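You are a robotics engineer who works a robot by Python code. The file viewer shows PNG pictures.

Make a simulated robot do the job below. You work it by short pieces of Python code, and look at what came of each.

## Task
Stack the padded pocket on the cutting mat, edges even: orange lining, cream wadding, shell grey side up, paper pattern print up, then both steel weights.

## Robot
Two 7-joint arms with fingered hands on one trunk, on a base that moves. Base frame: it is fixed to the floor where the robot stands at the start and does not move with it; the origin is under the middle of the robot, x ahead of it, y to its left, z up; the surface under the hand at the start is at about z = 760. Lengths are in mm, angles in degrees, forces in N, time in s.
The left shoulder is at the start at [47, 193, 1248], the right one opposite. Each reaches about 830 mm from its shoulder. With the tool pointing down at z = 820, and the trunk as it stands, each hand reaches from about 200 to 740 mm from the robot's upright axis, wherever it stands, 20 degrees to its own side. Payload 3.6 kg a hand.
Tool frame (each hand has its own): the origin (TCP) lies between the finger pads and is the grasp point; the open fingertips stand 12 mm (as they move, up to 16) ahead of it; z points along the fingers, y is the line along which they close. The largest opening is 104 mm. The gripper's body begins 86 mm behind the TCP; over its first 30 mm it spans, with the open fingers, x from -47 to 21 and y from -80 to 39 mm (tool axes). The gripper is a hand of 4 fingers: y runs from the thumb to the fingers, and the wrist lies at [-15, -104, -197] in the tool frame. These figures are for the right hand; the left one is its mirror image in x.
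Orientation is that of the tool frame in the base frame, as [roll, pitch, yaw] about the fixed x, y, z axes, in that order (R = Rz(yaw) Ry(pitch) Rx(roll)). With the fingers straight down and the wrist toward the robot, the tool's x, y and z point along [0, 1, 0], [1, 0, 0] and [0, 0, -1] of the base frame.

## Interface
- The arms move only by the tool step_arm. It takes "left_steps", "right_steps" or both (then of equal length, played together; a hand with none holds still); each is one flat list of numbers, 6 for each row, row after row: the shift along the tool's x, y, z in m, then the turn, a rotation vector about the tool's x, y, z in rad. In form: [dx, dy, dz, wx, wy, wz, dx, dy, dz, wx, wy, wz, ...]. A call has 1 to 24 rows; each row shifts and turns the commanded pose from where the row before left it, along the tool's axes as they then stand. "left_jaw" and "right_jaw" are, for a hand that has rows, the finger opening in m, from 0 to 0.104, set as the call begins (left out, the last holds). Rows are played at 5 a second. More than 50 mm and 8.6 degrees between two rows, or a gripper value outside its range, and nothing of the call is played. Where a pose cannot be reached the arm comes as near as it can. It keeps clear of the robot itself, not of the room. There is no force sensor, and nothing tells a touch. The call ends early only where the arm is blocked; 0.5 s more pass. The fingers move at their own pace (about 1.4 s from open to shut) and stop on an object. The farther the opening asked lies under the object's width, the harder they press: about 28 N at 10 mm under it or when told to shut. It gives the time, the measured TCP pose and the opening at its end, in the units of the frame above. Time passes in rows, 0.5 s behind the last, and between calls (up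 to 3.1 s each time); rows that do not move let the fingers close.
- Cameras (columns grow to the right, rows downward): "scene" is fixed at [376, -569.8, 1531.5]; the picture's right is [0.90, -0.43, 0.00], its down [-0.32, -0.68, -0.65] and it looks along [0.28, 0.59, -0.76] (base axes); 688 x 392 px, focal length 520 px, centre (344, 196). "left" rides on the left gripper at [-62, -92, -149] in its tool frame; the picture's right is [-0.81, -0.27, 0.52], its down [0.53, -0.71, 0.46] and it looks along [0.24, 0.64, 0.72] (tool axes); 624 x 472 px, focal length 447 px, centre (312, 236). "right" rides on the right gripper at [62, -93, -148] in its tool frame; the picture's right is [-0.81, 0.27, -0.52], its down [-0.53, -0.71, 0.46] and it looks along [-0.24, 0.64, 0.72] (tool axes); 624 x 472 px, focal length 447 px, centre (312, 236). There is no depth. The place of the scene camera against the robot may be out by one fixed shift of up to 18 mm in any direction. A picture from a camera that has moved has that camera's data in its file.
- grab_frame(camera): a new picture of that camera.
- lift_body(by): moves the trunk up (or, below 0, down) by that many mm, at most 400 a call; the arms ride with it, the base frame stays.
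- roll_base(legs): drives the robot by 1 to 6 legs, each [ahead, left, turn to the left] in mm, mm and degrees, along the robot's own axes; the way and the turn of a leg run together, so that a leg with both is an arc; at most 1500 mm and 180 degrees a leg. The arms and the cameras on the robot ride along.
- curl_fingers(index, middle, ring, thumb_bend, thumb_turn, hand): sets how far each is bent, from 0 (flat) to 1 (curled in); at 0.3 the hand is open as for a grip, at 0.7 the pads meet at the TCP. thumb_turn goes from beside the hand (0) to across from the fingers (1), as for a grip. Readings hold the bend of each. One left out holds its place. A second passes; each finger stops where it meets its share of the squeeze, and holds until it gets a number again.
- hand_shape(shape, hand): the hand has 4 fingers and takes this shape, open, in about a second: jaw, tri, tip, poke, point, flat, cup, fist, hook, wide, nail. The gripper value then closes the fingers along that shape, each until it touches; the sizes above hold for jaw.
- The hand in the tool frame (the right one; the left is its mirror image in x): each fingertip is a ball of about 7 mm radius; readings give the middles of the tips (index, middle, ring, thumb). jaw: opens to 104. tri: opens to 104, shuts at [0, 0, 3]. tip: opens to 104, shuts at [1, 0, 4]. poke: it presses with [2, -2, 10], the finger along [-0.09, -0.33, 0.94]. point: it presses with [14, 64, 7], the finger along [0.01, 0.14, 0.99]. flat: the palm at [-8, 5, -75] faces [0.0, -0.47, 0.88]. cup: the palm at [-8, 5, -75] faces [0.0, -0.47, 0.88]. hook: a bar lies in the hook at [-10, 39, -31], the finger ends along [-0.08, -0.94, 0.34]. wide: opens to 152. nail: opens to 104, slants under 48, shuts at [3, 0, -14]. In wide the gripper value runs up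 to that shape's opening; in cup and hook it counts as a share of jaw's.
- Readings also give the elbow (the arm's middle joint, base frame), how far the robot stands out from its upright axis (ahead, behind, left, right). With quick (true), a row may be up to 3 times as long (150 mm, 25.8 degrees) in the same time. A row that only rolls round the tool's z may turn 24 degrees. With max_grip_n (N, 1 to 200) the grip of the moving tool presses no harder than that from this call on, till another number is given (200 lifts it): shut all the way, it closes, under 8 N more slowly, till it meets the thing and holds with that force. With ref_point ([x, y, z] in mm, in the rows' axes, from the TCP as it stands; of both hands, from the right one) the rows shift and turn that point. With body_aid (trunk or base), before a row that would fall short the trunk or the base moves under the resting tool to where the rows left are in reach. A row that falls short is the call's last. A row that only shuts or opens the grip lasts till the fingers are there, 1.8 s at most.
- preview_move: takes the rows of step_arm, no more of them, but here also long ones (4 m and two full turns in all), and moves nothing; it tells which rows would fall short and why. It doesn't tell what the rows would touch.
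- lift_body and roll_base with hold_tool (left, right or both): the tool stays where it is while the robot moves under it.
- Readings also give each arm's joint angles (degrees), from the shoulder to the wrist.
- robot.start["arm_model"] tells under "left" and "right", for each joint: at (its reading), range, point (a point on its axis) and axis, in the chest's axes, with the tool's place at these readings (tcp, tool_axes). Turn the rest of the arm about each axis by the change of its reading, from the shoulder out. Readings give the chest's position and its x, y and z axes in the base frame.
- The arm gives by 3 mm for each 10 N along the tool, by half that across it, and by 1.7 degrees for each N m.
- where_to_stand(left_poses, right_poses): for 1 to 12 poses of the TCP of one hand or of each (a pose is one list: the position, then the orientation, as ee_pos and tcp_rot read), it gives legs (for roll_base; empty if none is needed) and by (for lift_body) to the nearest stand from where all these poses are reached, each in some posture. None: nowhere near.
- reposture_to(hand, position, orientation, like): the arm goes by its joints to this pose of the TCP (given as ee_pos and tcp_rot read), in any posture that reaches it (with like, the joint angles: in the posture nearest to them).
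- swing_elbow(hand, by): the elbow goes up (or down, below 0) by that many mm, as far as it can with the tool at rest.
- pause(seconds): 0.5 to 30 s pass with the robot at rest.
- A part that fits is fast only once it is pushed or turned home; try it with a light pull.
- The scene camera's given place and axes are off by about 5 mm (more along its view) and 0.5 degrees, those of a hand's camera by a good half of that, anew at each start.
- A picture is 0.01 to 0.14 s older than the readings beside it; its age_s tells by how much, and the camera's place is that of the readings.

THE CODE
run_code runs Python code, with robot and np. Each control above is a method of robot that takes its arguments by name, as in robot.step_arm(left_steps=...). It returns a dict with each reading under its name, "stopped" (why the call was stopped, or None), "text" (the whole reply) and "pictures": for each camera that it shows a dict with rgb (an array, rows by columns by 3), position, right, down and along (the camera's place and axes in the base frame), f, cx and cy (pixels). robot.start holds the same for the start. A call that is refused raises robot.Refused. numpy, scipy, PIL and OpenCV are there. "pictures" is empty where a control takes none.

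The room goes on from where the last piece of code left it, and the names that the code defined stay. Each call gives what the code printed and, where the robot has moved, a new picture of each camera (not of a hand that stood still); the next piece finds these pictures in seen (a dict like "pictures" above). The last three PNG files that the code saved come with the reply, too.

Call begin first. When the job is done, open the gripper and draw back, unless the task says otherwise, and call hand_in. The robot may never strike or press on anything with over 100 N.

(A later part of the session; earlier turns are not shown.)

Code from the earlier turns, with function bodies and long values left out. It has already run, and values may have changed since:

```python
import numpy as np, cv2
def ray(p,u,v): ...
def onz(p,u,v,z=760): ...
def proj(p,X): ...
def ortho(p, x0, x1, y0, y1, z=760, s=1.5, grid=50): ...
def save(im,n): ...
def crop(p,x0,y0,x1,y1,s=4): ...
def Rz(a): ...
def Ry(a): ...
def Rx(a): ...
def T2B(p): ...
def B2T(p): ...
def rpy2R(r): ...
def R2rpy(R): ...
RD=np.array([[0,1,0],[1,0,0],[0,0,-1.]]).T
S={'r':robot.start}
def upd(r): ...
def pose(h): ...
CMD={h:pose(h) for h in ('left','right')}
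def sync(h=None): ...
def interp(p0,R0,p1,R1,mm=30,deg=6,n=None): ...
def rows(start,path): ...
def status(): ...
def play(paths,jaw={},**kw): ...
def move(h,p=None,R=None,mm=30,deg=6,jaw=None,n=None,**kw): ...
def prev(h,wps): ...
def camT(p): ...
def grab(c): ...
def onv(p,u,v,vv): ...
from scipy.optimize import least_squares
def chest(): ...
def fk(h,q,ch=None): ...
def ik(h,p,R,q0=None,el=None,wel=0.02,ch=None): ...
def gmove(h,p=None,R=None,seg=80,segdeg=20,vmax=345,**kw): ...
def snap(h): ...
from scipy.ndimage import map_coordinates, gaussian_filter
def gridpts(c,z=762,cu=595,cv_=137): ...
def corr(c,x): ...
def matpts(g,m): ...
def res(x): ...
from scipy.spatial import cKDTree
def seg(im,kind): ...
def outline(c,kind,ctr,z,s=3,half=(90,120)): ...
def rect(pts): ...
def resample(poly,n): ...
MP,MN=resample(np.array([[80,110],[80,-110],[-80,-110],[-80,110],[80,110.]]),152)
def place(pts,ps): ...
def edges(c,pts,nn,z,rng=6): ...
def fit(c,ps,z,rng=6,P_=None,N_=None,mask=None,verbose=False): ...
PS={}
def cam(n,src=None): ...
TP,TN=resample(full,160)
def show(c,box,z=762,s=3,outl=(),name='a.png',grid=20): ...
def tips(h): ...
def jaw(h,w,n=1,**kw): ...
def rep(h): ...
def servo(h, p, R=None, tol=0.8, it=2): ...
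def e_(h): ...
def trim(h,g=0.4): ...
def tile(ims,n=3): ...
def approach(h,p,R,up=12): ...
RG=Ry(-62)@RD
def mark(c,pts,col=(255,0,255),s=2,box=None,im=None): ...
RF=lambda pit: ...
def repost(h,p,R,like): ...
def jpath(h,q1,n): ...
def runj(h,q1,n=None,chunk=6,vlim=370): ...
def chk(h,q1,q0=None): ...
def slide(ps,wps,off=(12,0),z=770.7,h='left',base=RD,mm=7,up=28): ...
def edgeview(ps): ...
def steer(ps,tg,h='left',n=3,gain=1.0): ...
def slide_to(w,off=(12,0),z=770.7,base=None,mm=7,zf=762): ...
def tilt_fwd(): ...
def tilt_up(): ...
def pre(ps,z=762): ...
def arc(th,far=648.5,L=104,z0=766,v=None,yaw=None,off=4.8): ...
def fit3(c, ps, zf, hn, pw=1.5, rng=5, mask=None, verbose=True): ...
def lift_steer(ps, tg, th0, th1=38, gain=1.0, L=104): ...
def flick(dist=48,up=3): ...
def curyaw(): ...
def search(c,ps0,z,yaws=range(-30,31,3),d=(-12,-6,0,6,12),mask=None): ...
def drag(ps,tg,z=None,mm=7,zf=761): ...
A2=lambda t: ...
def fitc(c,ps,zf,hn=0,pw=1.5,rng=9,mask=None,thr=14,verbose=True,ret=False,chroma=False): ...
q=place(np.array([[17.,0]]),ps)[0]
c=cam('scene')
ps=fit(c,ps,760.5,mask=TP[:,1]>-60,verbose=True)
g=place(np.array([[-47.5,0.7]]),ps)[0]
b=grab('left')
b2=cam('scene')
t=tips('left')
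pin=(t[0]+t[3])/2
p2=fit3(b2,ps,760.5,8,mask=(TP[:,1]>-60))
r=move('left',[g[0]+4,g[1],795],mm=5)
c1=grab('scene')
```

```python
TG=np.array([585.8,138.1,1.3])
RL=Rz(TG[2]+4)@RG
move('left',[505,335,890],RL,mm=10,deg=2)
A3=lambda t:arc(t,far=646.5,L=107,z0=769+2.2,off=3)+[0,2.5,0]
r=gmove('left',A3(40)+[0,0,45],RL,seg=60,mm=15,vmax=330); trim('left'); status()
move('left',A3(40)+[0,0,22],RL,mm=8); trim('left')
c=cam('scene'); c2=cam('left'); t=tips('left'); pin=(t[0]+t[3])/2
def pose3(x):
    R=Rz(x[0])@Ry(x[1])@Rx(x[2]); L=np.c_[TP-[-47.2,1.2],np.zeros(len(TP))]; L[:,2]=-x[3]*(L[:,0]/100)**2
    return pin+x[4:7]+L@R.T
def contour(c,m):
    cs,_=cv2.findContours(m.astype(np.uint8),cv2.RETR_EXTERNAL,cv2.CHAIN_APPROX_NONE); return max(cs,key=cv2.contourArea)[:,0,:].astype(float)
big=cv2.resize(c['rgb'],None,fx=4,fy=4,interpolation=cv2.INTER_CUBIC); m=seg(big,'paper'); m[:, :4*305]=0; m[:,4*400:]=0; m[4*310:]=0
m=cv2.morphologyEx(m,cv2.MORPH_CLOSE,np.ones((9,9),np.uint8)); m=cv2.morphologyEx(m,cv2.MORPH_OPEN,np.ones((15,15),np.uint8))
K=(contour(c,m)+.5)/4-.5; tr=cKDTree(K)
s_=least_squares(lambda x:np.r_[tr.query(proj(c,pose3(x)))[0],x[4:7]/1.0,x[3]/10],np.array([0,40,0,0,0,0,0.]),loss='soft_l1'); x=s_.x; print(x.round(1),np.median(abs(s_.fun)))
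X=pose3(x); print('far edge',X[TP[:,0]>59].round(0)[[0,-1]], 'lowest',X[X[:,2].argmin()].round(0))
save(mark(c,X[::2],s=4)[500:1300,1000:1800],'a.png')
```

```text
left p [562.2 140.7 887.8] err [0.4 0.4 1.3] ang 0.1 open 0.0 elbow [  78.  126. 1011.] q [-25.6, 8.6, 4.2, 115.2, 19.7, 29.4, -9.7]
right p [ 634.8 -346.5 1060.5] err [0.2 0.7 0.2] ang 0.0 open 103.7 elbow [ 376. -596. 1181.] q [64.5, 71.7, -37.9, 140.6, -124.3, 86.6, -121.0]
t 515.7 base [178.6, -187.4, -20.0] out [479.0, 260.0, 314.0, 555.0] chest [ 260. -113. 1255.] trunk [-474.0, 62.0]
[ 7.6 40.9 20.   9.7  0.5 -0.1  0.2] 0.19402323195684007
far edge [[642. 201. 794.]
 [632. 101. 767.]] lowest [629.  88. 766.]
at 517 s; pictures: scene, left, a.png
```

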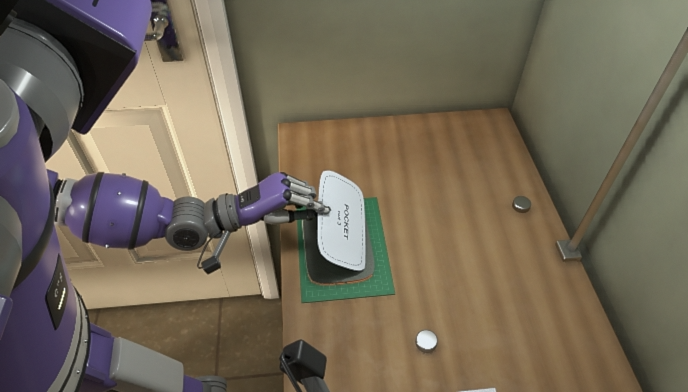

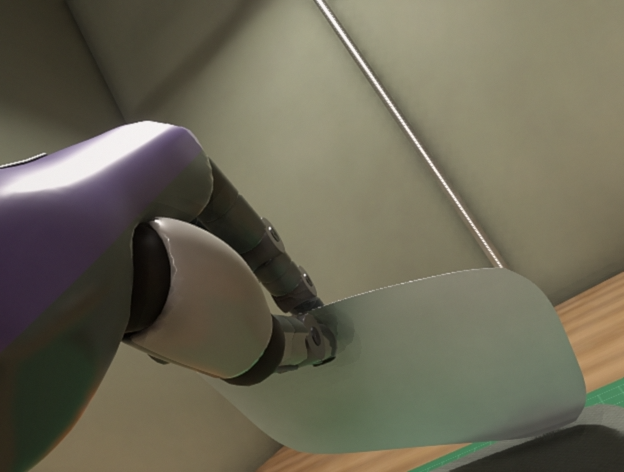

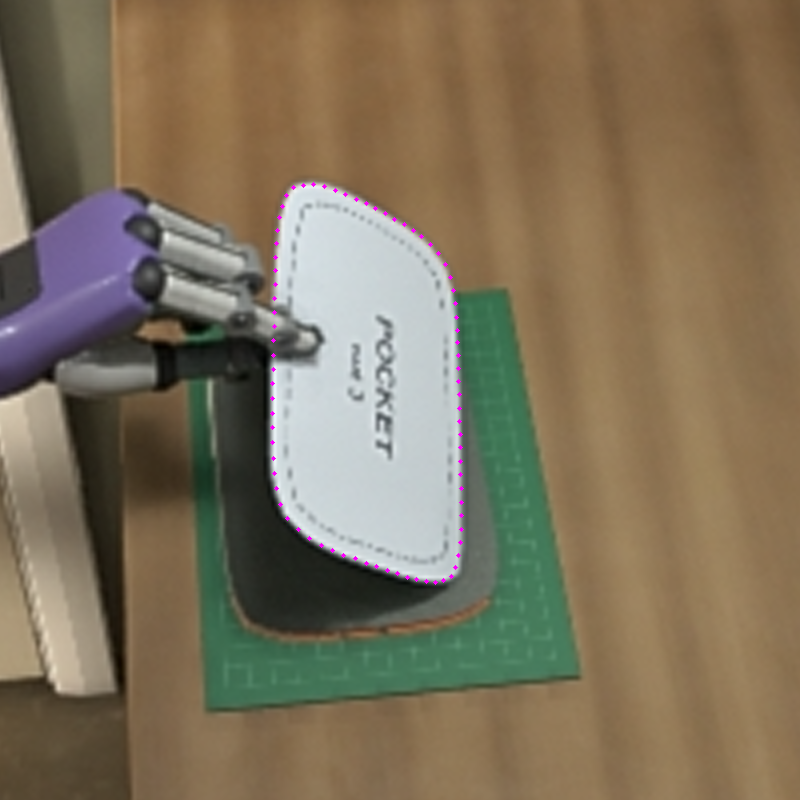

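```python
def hang(x0):
    global pin
    c=cam('scene'); t=tips('left'); pin=(t[0]+t[3])/2
    big=cv2.resize(c['rgb'],None,fx=4,fy=4,interpolation=cv2.INTER_CUBIC); m=seg(big,'paper'); m[:, :4*298]=0; m[:,4*400:]=0; m[4*310:]=0
    m=cv2.morphologyEx(m,cv2.MORPH_CLOSE,np.ones((9,9),np.uint8)); m=cv2.morphologyEx(m,cv2.MORPH_OPEN,np.ones((15,15),np.uint8))
    K=(contour(c,m)+.5)/4-.5; tr=cKDTree(K)
    s_=least_squares(lambda x:np.r_[tr.query(proj(c,pose3(x)))[0],x[4:7]/1.0,x[3]/10],np.array(x0,float),loss='soft_l1'); x=s_.x; print('hang',x.round(1),np.median(abs(s_.fun)).round(2),'pin',pin.round(1))
    X=pose3(x); print('far edge',X[TP[:,0]>59].round(0)[[0,-1]].tolist(), 'lowest',X[X[:,2].argmin()].round(0))
    save(mark(c,X[::2],s=4)[500:1300,1000:1800],'a.png'); return x
def about_pin(Q,shift=(0,0,0),**kw):
    p,R=CMD['left']; t=tips('left'); o=(t[0]+t[3])/2-pose('left')[0]+p
    return move('left',o+Q@(p-o)+np.array(shift,float),Q@R,**kw)
move('left',CMD['left'][0]+[0,0,15],mm=8)
Q=Rz(TG[2])@Ry(x[1]-4)@(Rz(x[0])@Ry(x[1])@Rx(x[2])).T
about_pin(Q,deg=3); status()
x=hang([1,38,0,9,0,0,0])
```

```text
left p [561.2 139.9 875.6] err [ 0.2 -0.4 -0.6] ang 0.3 open 0.0 elbow [  88.   93. 1001.] q [-23.0, 2.6, 2.9, 109.8, 25.4, 36.2, -3.7]
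right p [ 634.7 -346.5 1060.5] err [0.1 0.7 0.2] ang 0.0 open 103.7 elbow [ 376. -596. 1181.] q [64.5, 71.7, -37.9, 140.6, -124.3, 86.6, -121.0]
t 519.4 base [178.6, -187.4, -20.0] out [479.0, 260.0, 299.0, 555.0] chest [ 260. -113. 1255.] trunk [-474.0, 62.0]
hang [ 1.4 42.1  6.8  5.8 -0.2  1.   0.8] 0.52 pin [565.1 138.5 873.2]
far edge [[642.0, 193.0, 803.0], [636.0, 89.0, 793.0]] lowest [636.  86. 793.]
at 520 s; pictures: scene, left, a.png
```

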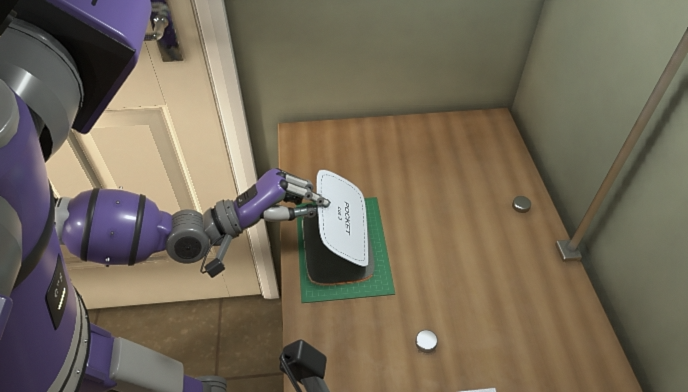

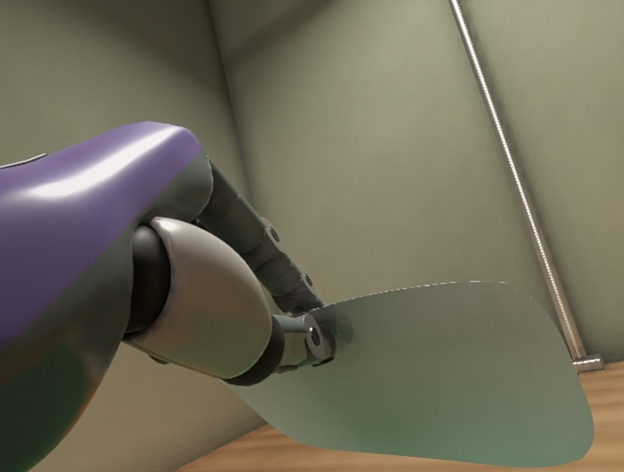

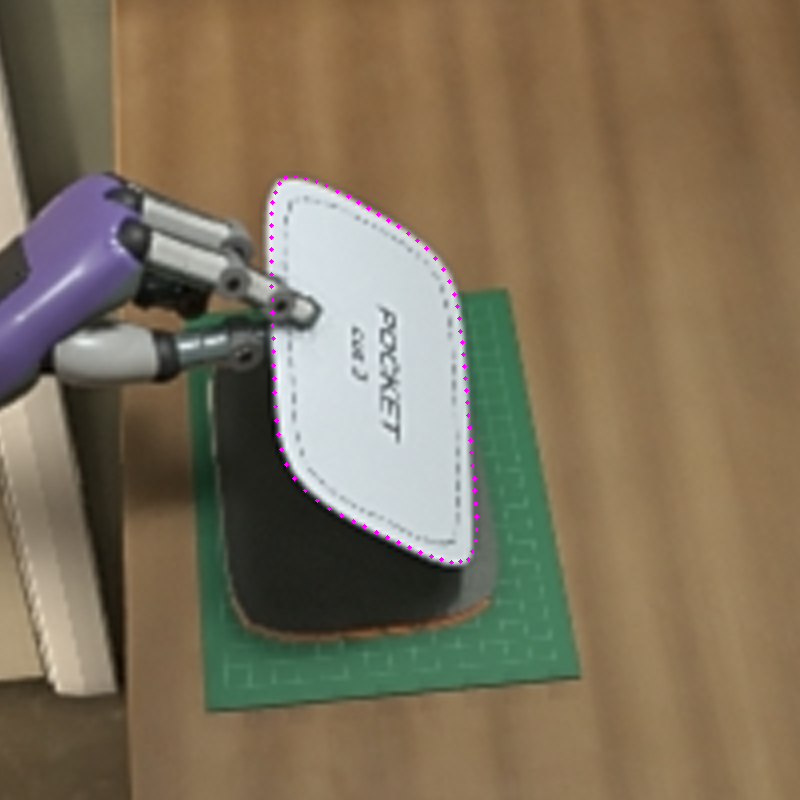

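```python
p,R=CMD['left']; t=tips('left'); offp=(t[0]+t[3])/2-pose('left')[0]
def A4(th,far=646.3,L=106.5,z0=769.5):
    q=place(np.array([[far-TG[0]-L*np.cos(np.radians(th)),1.2]]),TG)[0]
    return np.r_[q,z0+L*np.sin(np.radians(th))]-offp
move('left',A4(45)+[0,0,8],mm=8); rep('left')
ims=[]
for ths in ((45,41,37),(33,29,25),(21,17)):
    play({'left':[(A4(t),R) for t in ths]}); rep('left'); c=cam('scene'); ims.append(show(c,(500,690,10,290),769,2,[TG],None)); ims.append(cv2.resize(grab('left')['rgb'],(560,380)))
save(np.vstack([np.hstack(ims[0::2]),np.hstack(ims[1::2])]),'a.png')
ps=fit3(c,TG,769,34,pw=1.1,mask=(TP[:,0]>0)&(TP[:,1]>-60))
```

```text
cmd [567.1 140.4 855.3] meas [566.8 141.8 854.1] open 0.0 tips [[572.3, 141.5, 857.6], [569.0, 139.3, 845.7]] bend [0.7, 1.0, 1.0, 0.7, 1.0]
cmd [557.3 140.1 836. ] meas [558.1 140.5 835.9] open 0.0 tips [[563.7, 140.2, 839.4], [560.3, 138.0, 827.5]] bend [0.7, 1.0, 1.0, 0.7, 1.0]
cmd [545.9 139.9 817. ] meas [546.3 140.1 817.1] open 0.0 tips [[551.9, 139.8, 820.6], [548.5, 137.6, 808.7]] bend [0.7, 1.0, 1.0, 0.7, 1.0]
cmd [540.5 139.8 803.1] meas [540.3 140.5 803.2] open 0.0 tips [[545.9, 140.2, 806.7], [542.5, 138.0, 794.8]] bend [0.7, 1.0, 1.0, 0.7, 1.0]
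fit3 [588.5 136.7   1.4] grow -3.7 inl 58 of 58
at 524 s; pictures: scene, left, a.png
```

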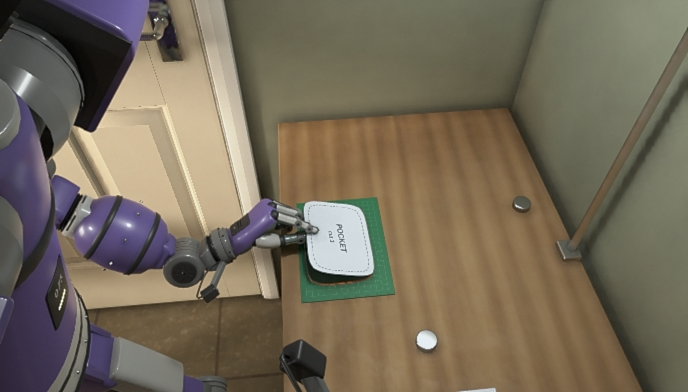

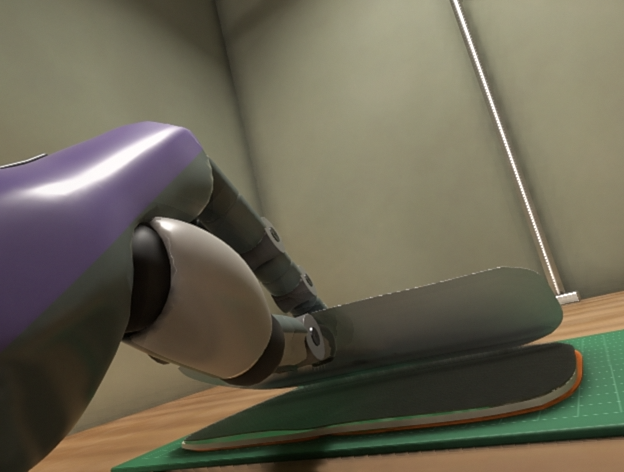

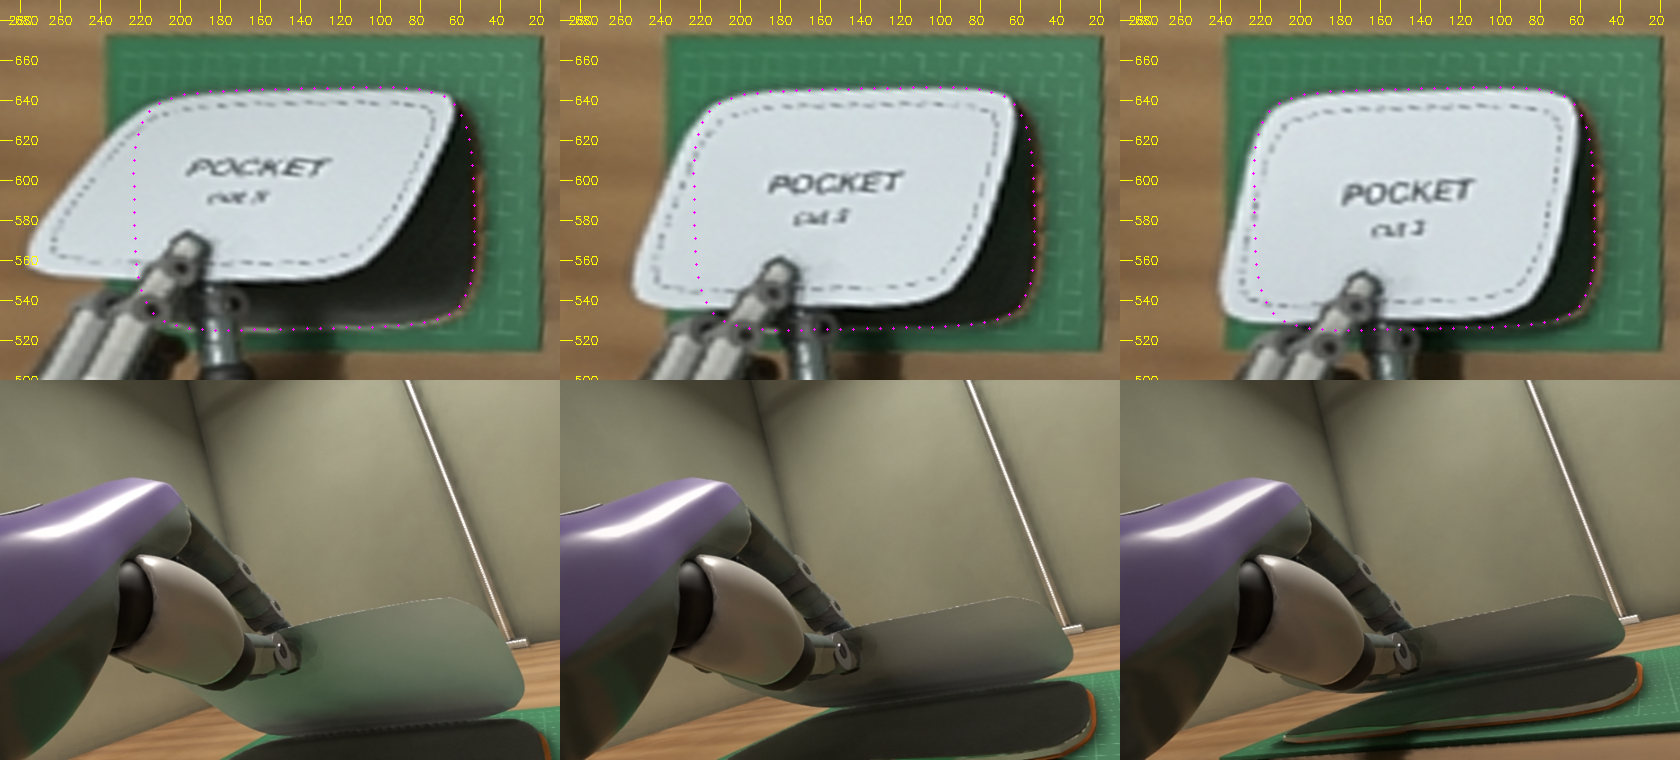

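```python
def fitp(c,ps,zf,hn=0,pw=1.1,curl=6,rng=4,mask=None):
    s=(60-TP[:,0])/120; cz=np.clip((-TP[:,1]-40)/45,0,None); Z=zf+hn*s**pw+curl*cz**2
    sg=np.linspace(0,1,200); dz=hn*pw*sg**(pw-1)/120; short=np.cumsum(1-np.sqrt(np.clip(1-dz**2,0,1)))*120/200
    Pq=TP.copy(); Pq[:,0]+=np.interp(s,sg,short); Pq[:,1]+=curl**2*2/3/45*cz**3
    ps=np.array(ps,float); ds=np.arange(-rng,rng+.01,.2)
    for it in range(3):
        pts=place(Pq,ps); nn=place(TN,[0,0,ps[2]]); Q=pts[:,None,:]+nn[:,None,:]*ds[None,:,None]
        uv=proj(c,np.concatenate([Q,np.broadcast_to(Z[:,None,None],Q.shape[:2]+(1,))],-1)).astype(np.float32)
        im=cv2.remap(np.ascontiguousarray(c['rgb'][...,2]).astype(np.float32),uv[...,0],uv[...,1],cv2.INTER_CUBIC)
        g=-gaussian_filter(im,(0,3),order=(0,1),mode='nearest'); i=g.argmax(1); ok=(i>2)&(i<len(ds)-3)&(g.max(1)>1.5)
        H_,W_=c['rgb'].shape[:2]; ok&=((uv[...,0]>1)&(uv[...,0]<W_-2)&(uv[...,1]>1)&(uv[...,1]<H_-2)).all(1)
        if mask is not None: ok&=mask
        e=pts+nn*ds[i][:,None]
        f=lambda x:((e-place(Pq,x))*place(TN,[0,0,x[2]])).sum(1)[ok]-0.3
        s_=least_squares(f,ps,loss='cauchy',f_scale=0.8); ps=s_.x
    print('fitp',ps.round(1),'inl',(abs(f(ps))<1).sum(),'of',ok.sum()); return ps
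play({'left':[(A4(t),R) for t in (14.5,12)]}); rep('left')
ps=fitp(cam('scene'),TG,769,25)
jaw('left',12); rep('left')
c=cam('scene'); ps=fitp(c,ps,769,19); print(TG)
show(c,(500,690,10,290),769,4,[TG])
```

```text
cmd [538.2 139.7 794.1] meas [537.1 142.  793.2] open 0.0 tips [[542.7, 141.7, 796.7], [539.4, 139.5, 784.8]] bend [0.7, 1.0, 1.0, 0.7, 1.0]
fitp [585.3 137.    1.8] inl 108 of 159
cmd [538.2 139.7 794.1] meas [537.4 141.9 793.5] open 14.5 tips [[546.2, 145.6, 803.4], [535.6, 137.8, 779.9]] bend [0.65, 0.93, 0.95, 0.65, 1.0]
fitp [583.8 137.8   4.2] inl 138 of 155
[585.8 138.1   1.3]
at 526 s; pictures: scene, left, a.png
```

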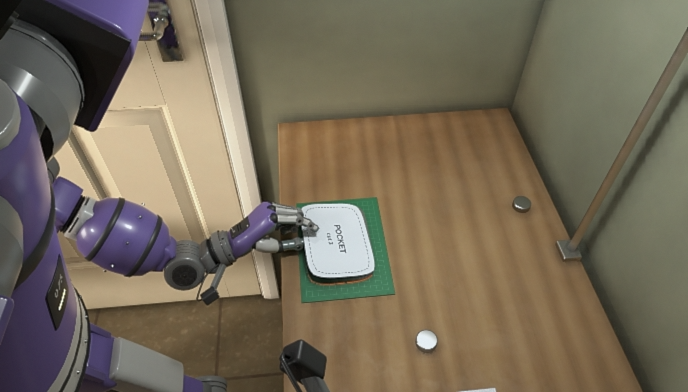

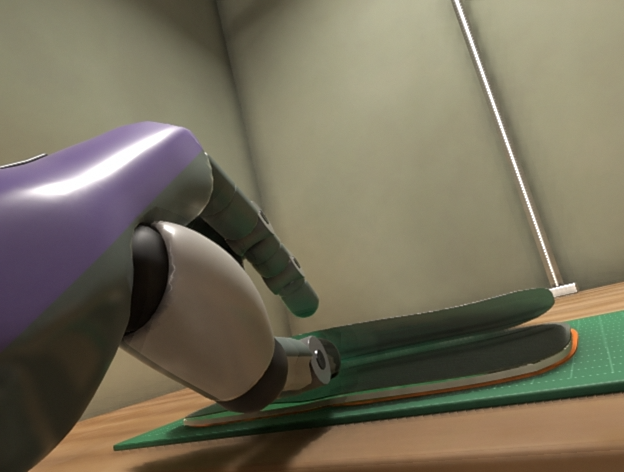

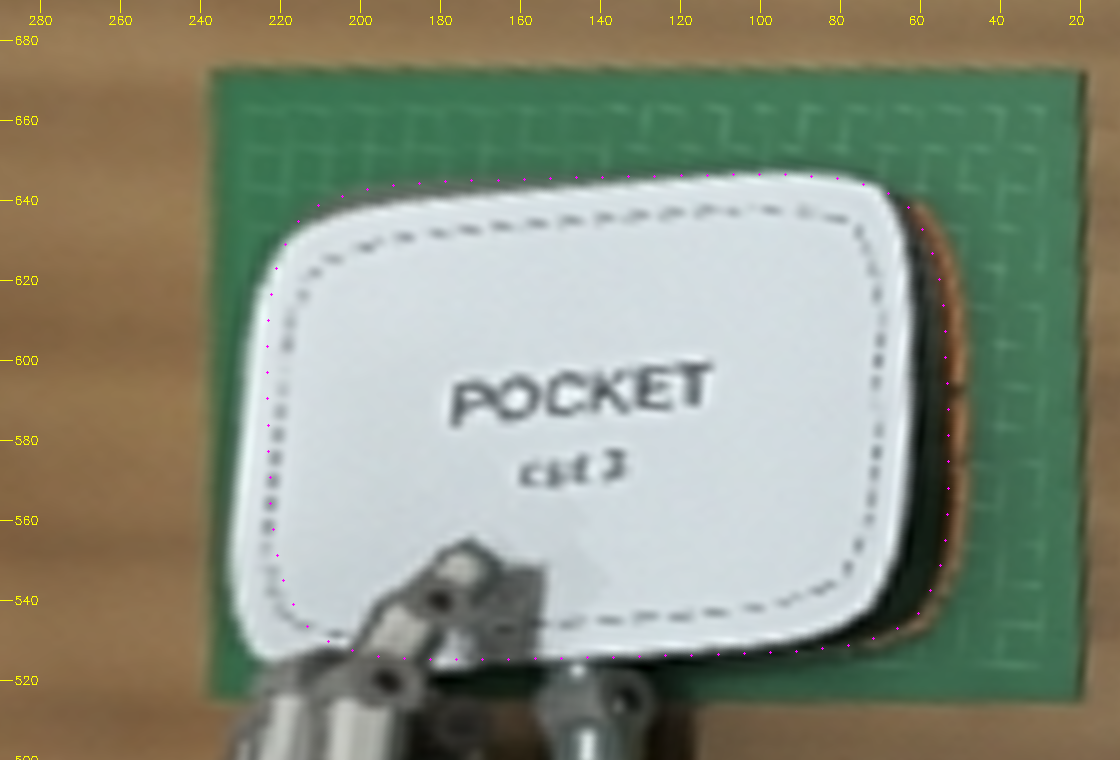

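```python
po=ps.copy()
jaw('left',0,max_grip_n=8); rep('left')
pc=fitp(cam('scene'),ps,769,25)
tg=pc+(TG-po); print('aim',tg.round(1))
lift_steer(pc,tg,12,th1=28,L=106.5); rep('left')
pc2=fitp(cam('scene'),tg,769,25)
jaw('left',12); rep('left')
c=cam('scene'); ps=fitp(c,TG,769,19)
show(c,(500,690,10,290),769,4,[TG])
```

```text
cmd [538.2 139.7 794.1] meas [537.4 141.9 793.4] open 0.0 tips [[544.8, 143.3, 797.9], [540.1, 140.1, 785.6]] bend [0.65, 0.93, 0.95, 0.33, 1.0]
fitp [587.5 138.4   5.7] inl 60 of 130
aim [589.5 138.7   2.8]
cmd [540.4 142.5 794.1] meas [539.6 141.5 794.4] open 0.0 tips [[546.7, 140.2, 798.0], [540.9, 140.0, 787.5]] bend [0.67, 1.0, 1.0, 0.7, 1.0]
fitp [589.1 136.3   0.7] inl 71 of 157
cmd [540.4 142.5 794.1] meas [539.8 141.8 794.4] open 15.9 tips [[548.8, 145.3, 804.6], [536.9, 138.5, 781.9]] bend [0.65, 0.93, 0.95, 0.64, 1.0]
fitp [587.  136.8   1.9] inl 132 of 159
at 531 s; pictures: scene, a.png
```

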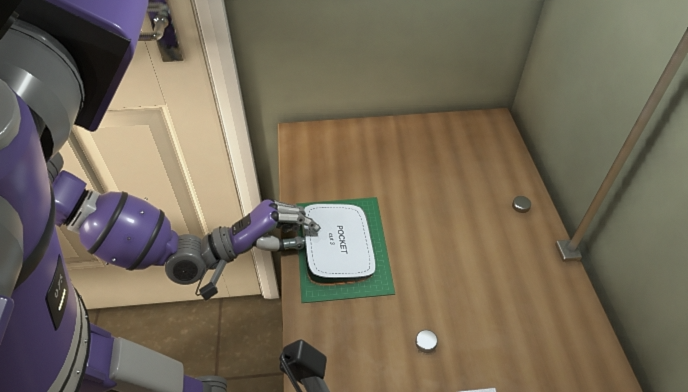

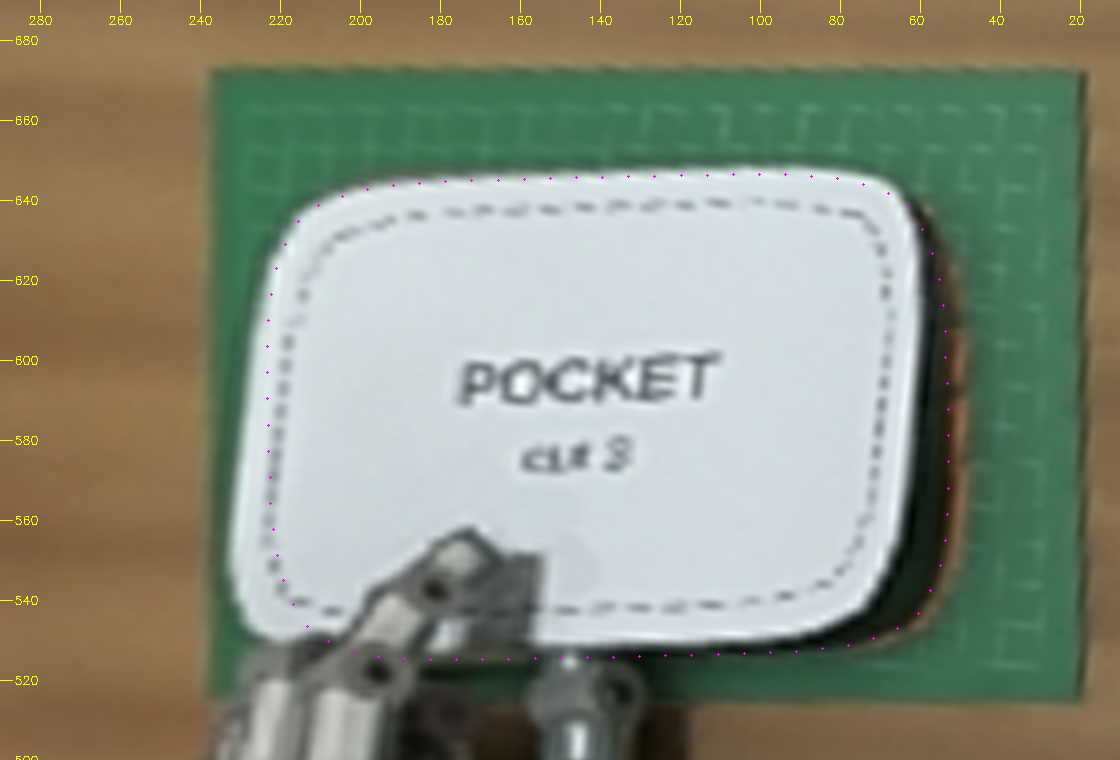

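```python
move('left',CMD['left'][0]+[-1.2,1.3,-1],n=2); rep('left')
c=cam('scene'); ps=fitp(c,ps,769,19)
if abs(ps[0]-TG[0])<1.6 and abs(ps[1]-TG[1])<1.8 and abs(ps[2]-TG[2])<1.0:
    p,R=CMD['left']; move('left',p+[-48,0,2],n=1); rep('left')
    c=cam('scene'); ps=fitp(c,ps,769)
show(c,(500,690,10,290),769,4,[TG])
```

```text
cmd [539.2 143.8 793.1] meas [538.1 145.  792.4] open 15.7 tips [[547.1, 148.5, 802.6], [535.2, 141.7, 779.9]] bend [0.65, 0.93, 0.95, 0.64, 1.0]
fitp [586.5 138.    1.1] inl 127 of 160
cmd [491.2 143.8 795.1] meas [488.4 143.3 799.7] open 15.4 tips [[497.5, 146.9, 809.9], [485.6, 140.0, 787.2]] bend [0.65, 0.93, 0.95, 0.64, 1.0]
fitp [585.8 138.1   1.2] inl 155 of 160
at 533 s; pictures: scene, left, a.png
```

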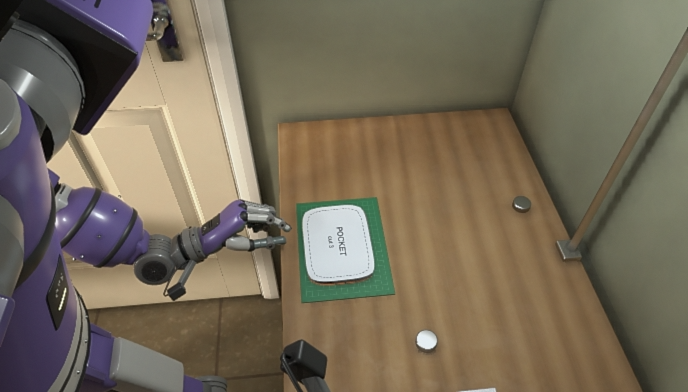

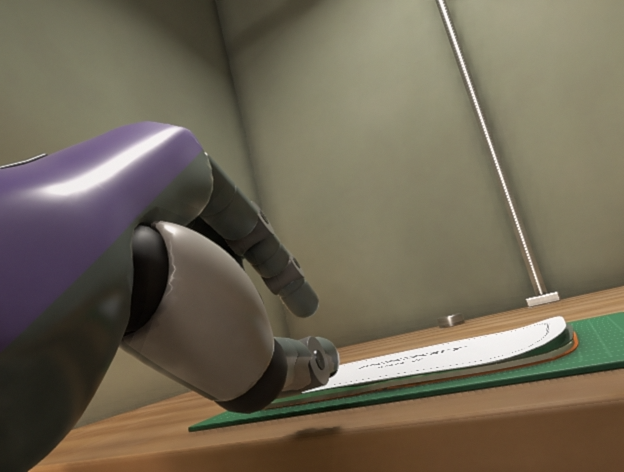

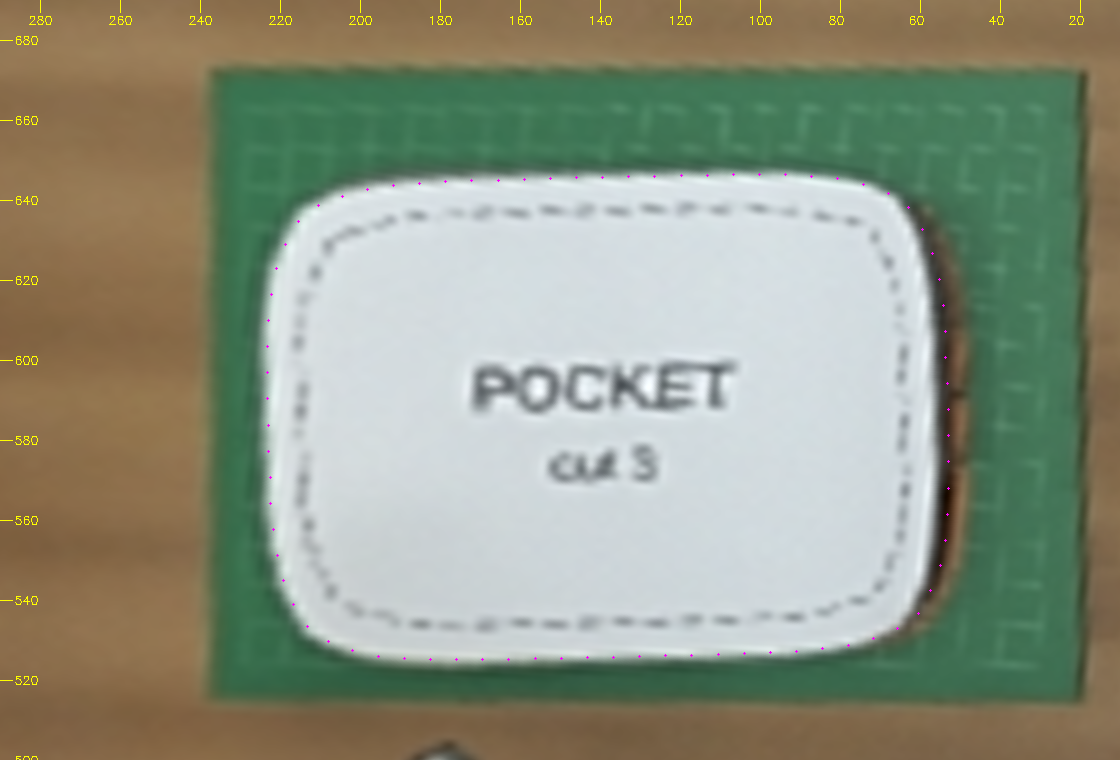

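```python
PS['paper']=ps
gmove('left',[490,165,830],RG,vmax=330,deg=4)
tilt_up()
gmove('left',[570,200,890],Ry(15)@RD,vmax=335)
c2=cam('left'); p2=fitp(c2,ps,769); print('mat',fit(c2,[594,133,0],763,P_=MP,N_=MN).round(1))
show(c2,(500,690,10,260),769,4,[TG],'b.png')
upd(robot.hand_shape(shape='tri',hand='left')); jaw('left',56)
RW=Rz(-25)@RD
gmove('left',[690,10,850],RW,vmax=335); status()
W2a=cam('left'); cs=cam('scene')
save(tile([show(W2a,(660,760,-120,-20),760,6,(),None),show(cs,(660,760,-120,-20),760,6,(),None)],2),'a.png')
```

```text
q [1.0, 20.3, 12.8, 130.7, 22.6, -76.1, 4.1] elbow [210. 194. 961.] err [-0.2  1.6  0.5] out [479.0, 260.0, 371.0, 555.0]
fitp [585.3 139.1   1.1] inl 121 of 143
mat [593.9 133.2  -0. ]
left p [690.7   9.5 850.2] err [ 0.7 -0.5  0.2] ang 0.3 open 55.6 elbow [346. 162. 952.] q [27.4, 16.0, -15.2, 112.5, 21.1, -77.8, -3.1]
right p [ 635.7 -346.4 1060.5] err [1.1 0.8 0.2] ang 0.0 open 103.7 elbow [ 375. -596. 1184.] q [64.6, 71.7, -37.8, 140.6, -124.2, 86.7, -121.0]
t 549.9 base [178.6, -187.5, -20.0] out [529.0, 260.0, 335.0, 555.0] chest [ 260. -112. 1256.] trunk [-474.0, 62.0]
at 550 s; pictures: scene, left, b.png, a.png
```

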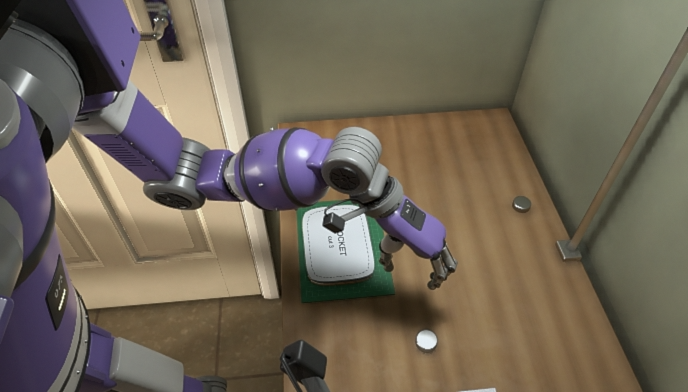

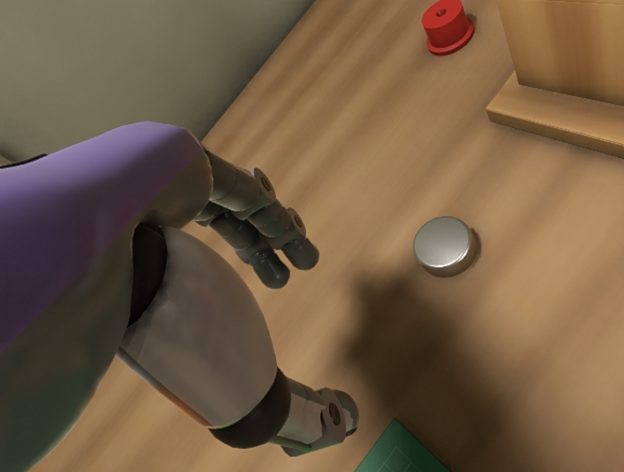

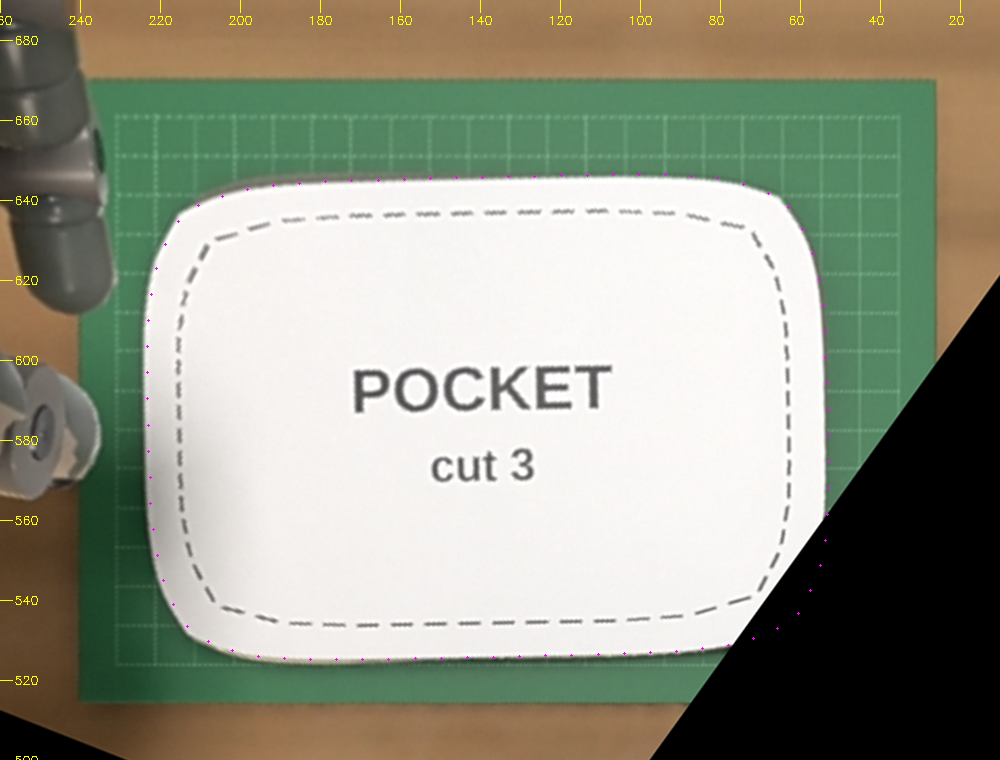

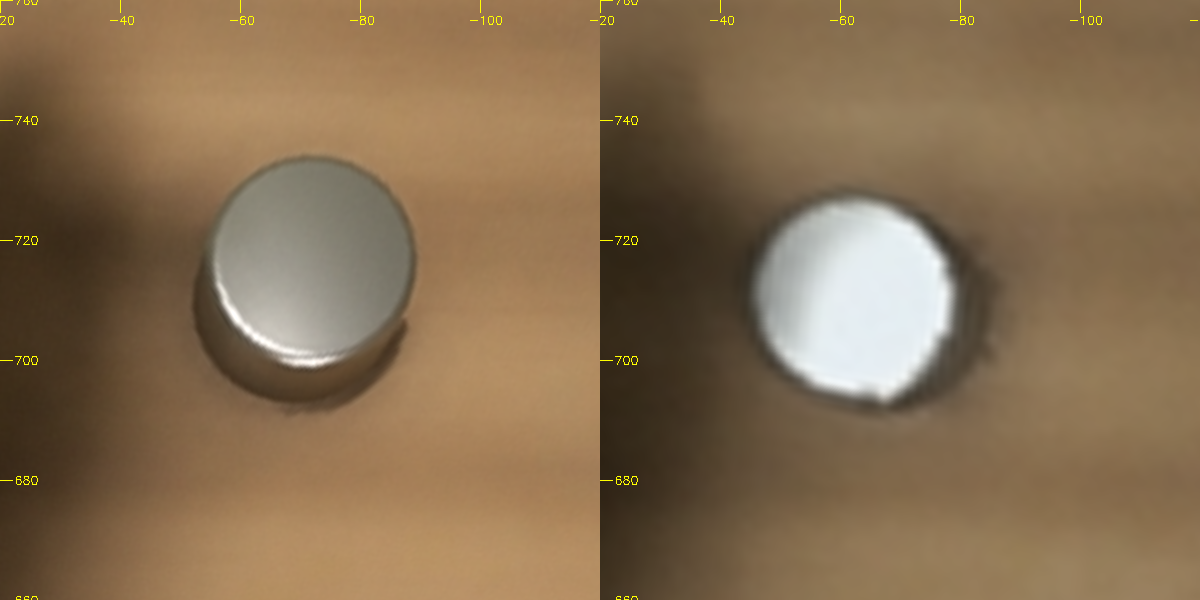

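```python
approach('left',[709,-69,773],RW,up=25); rep('left'); a=grab('left')
jaw('left',0,max_grip_n=10); rep('left'); b=grab('left'); print(tips('left').round(1))
move('left',[709,-69,795],mm=6); rep('left'); print(tips('left').round(1))
save(tile([a['rgb'],b['rgb']],2),'a.png')
```

```text
cmd [709. -69. 773.] meas [707.9 -69.9 773.2] open 55.6 tips [[735.8, -92.2, 769.0], [675.5, -54.9, 770.1]] bend [0.48, 0.49, 0.95, 0.49, 1.0]
cmd [709. -69. 773.] meas [708.1 -70.1 773.4] open 0.0 tips [[707.4, -78.5, 770.2], [702.6, -67.5, 769.9]] bend [0.7, 0.71, 0.95, 0.7, 1.0]
[[707.4 -78.5 770.2]
 [715.  -63.1 769.4]
 [712.3 -44.6 829.3]
 [702.6 -67.5 769.9]]
cmd [709. -69. 795.] meas [709.4 -67.2 796.2] open 0.0 tips [[707.2, -76.6, 792.2], [705.1, -65.5, 793.4]] bend [0.71, 0.71, 1.0, 0.7, 1.0]
[[707.2 -76.6 792.2]
 [714.8 -59.5 792.7]
 [715.9 -43.  861.8]
 [705.1 -65.5 793.4]]
at 558 s; pictures: scene, left, a.png
```

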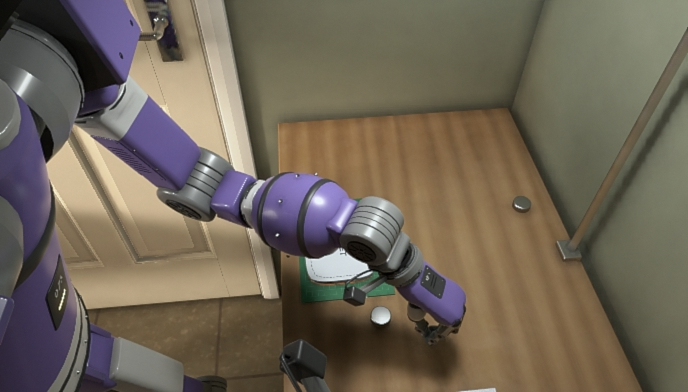

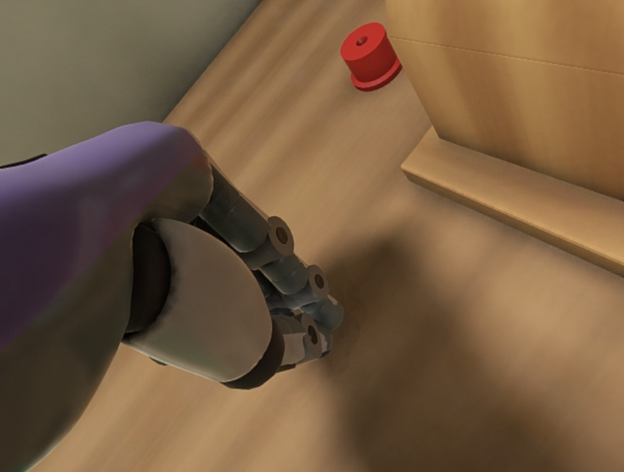

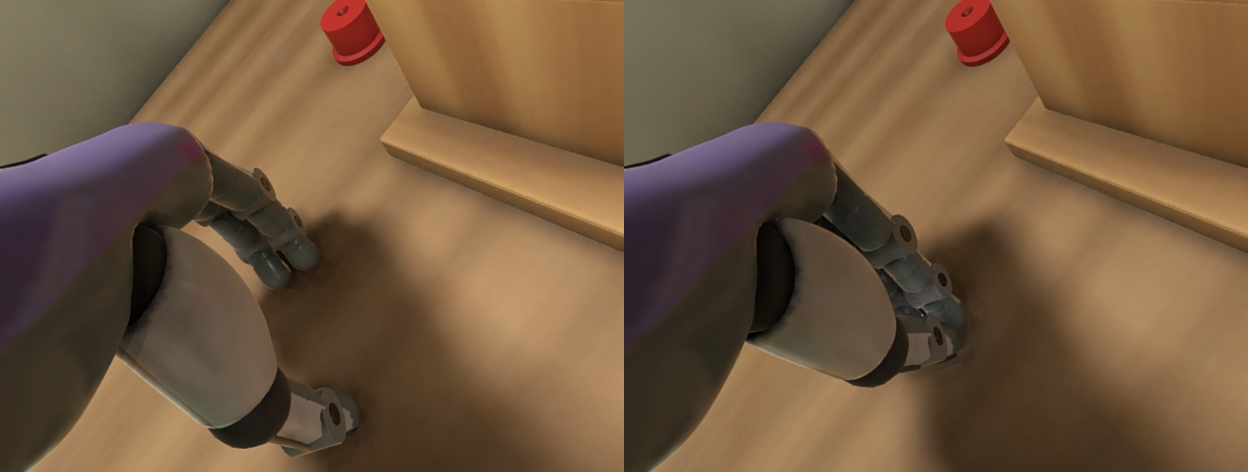

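```python
gmove('left',[709,-60,850],RW,vmax=335,mm=15)
gmove('left',[640,70,870],RW,vmax=335,mm=15); status()
c2=cam('left'); cs=cam('scene')
save(tile([show(c2,(480,780,-200,260),760,1.7,(),None),show(cs,(480,780,-200,260),760,1.7,(),None)],2),'a.png')
```

```text
left p [640.1  71.2 869.8] err [ 0.1  1.2 -0.2] ang 0.2 open 0.0 elbow [305. 249. 981.] q [19.0, 33.8, -11.7, 124.5, 33.1, -74.5, 4.0]
right p [ 635.5 -346.3 1060.5] err [0.9 0.8 0.2] ang 0.0 open 103.7 elbow [ 375. -596. 1184.] q [64.7, 71.8, -37.7, 140.7, -124.0, 86.7, -121.0]
t 562.1 base [178.6, -187.4, -20.0] out [479.0, 260.0, 435.0, 555.0] chest [ 260. -112. 1255.] trunk [-474.0, 62.0]
at 562 s; pictures: scene, left, a.png
```

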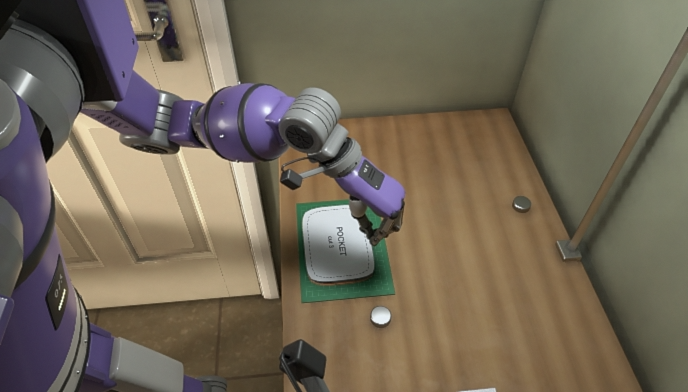

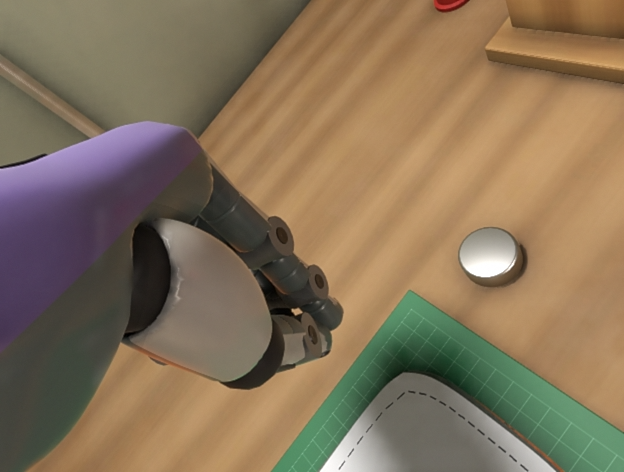

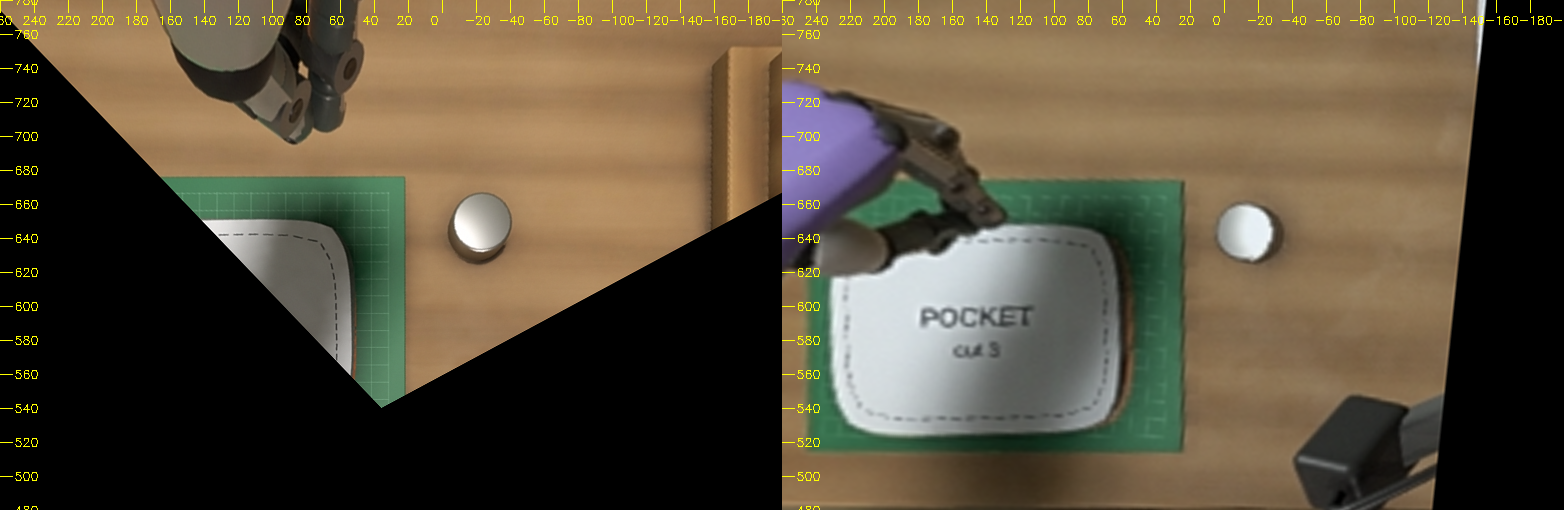

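```python
def weight(c,guess,z=774,r=16.5):
    a=np.linspace(0,2*np.pi,60,endpoint=False); N=np.c_[np.cos(a),np.sin(a)]
    # only the rim half that faces away from the camera is a clean silhouette
    d=np.array(guess[:2])-c['position'][:2]; m=N@(d/np.linalg.norm(d))>-0.15
    p=np.array(guess[:2],float)
    for it in range(3):
        e,ok,_=edges(c,p+N*r,N,z,5 if it==0 else 3); ok&=m
        s=least_squares(lambda x:(np.linalg.norm(e-x,axis=1)-r)[ok],p,loss='cauchy',f_scale=.6); p=s.x
    print('weight',p.round(1),'inl',(abs(s.fun)<1).sum(),'of',m.sum()); return p
w=weight(c2,[642,-21]); weight(cs,[642,-21])
RW=Rz(-15)@RD
gmove('left',[w[0],w[1],830],RW,vmax=335,mm=15,jaw=56); trim('left'); a=cam('left'); weight(a,w)
move('left',[w[0],w[1],798],mm=10); trim('left'); b=cam('left'); weight(b,w); rep('left')
save(tile([a['rgb'],b['rgb']],2),'a.png')
```

```text
weight [642.3 -20. ] inl 28 of 33
weight [641.8 -20.6] inl 25 of 33
weight [642.8 -20.5] inl 31 of 32
weight [643.1 -18.8] inl 33 of 33
cmd [642.5 -20.4 797.7] meas [642.8 -21.  797.3] open 54.9 tips [[674.6, -37.7, 793.1], [607.8, -11.7, 793.8]] bend [0.49, 0.49, 0.95, 0.49, 1.0]
at 566 s; pictures: scene, left, a.png
```

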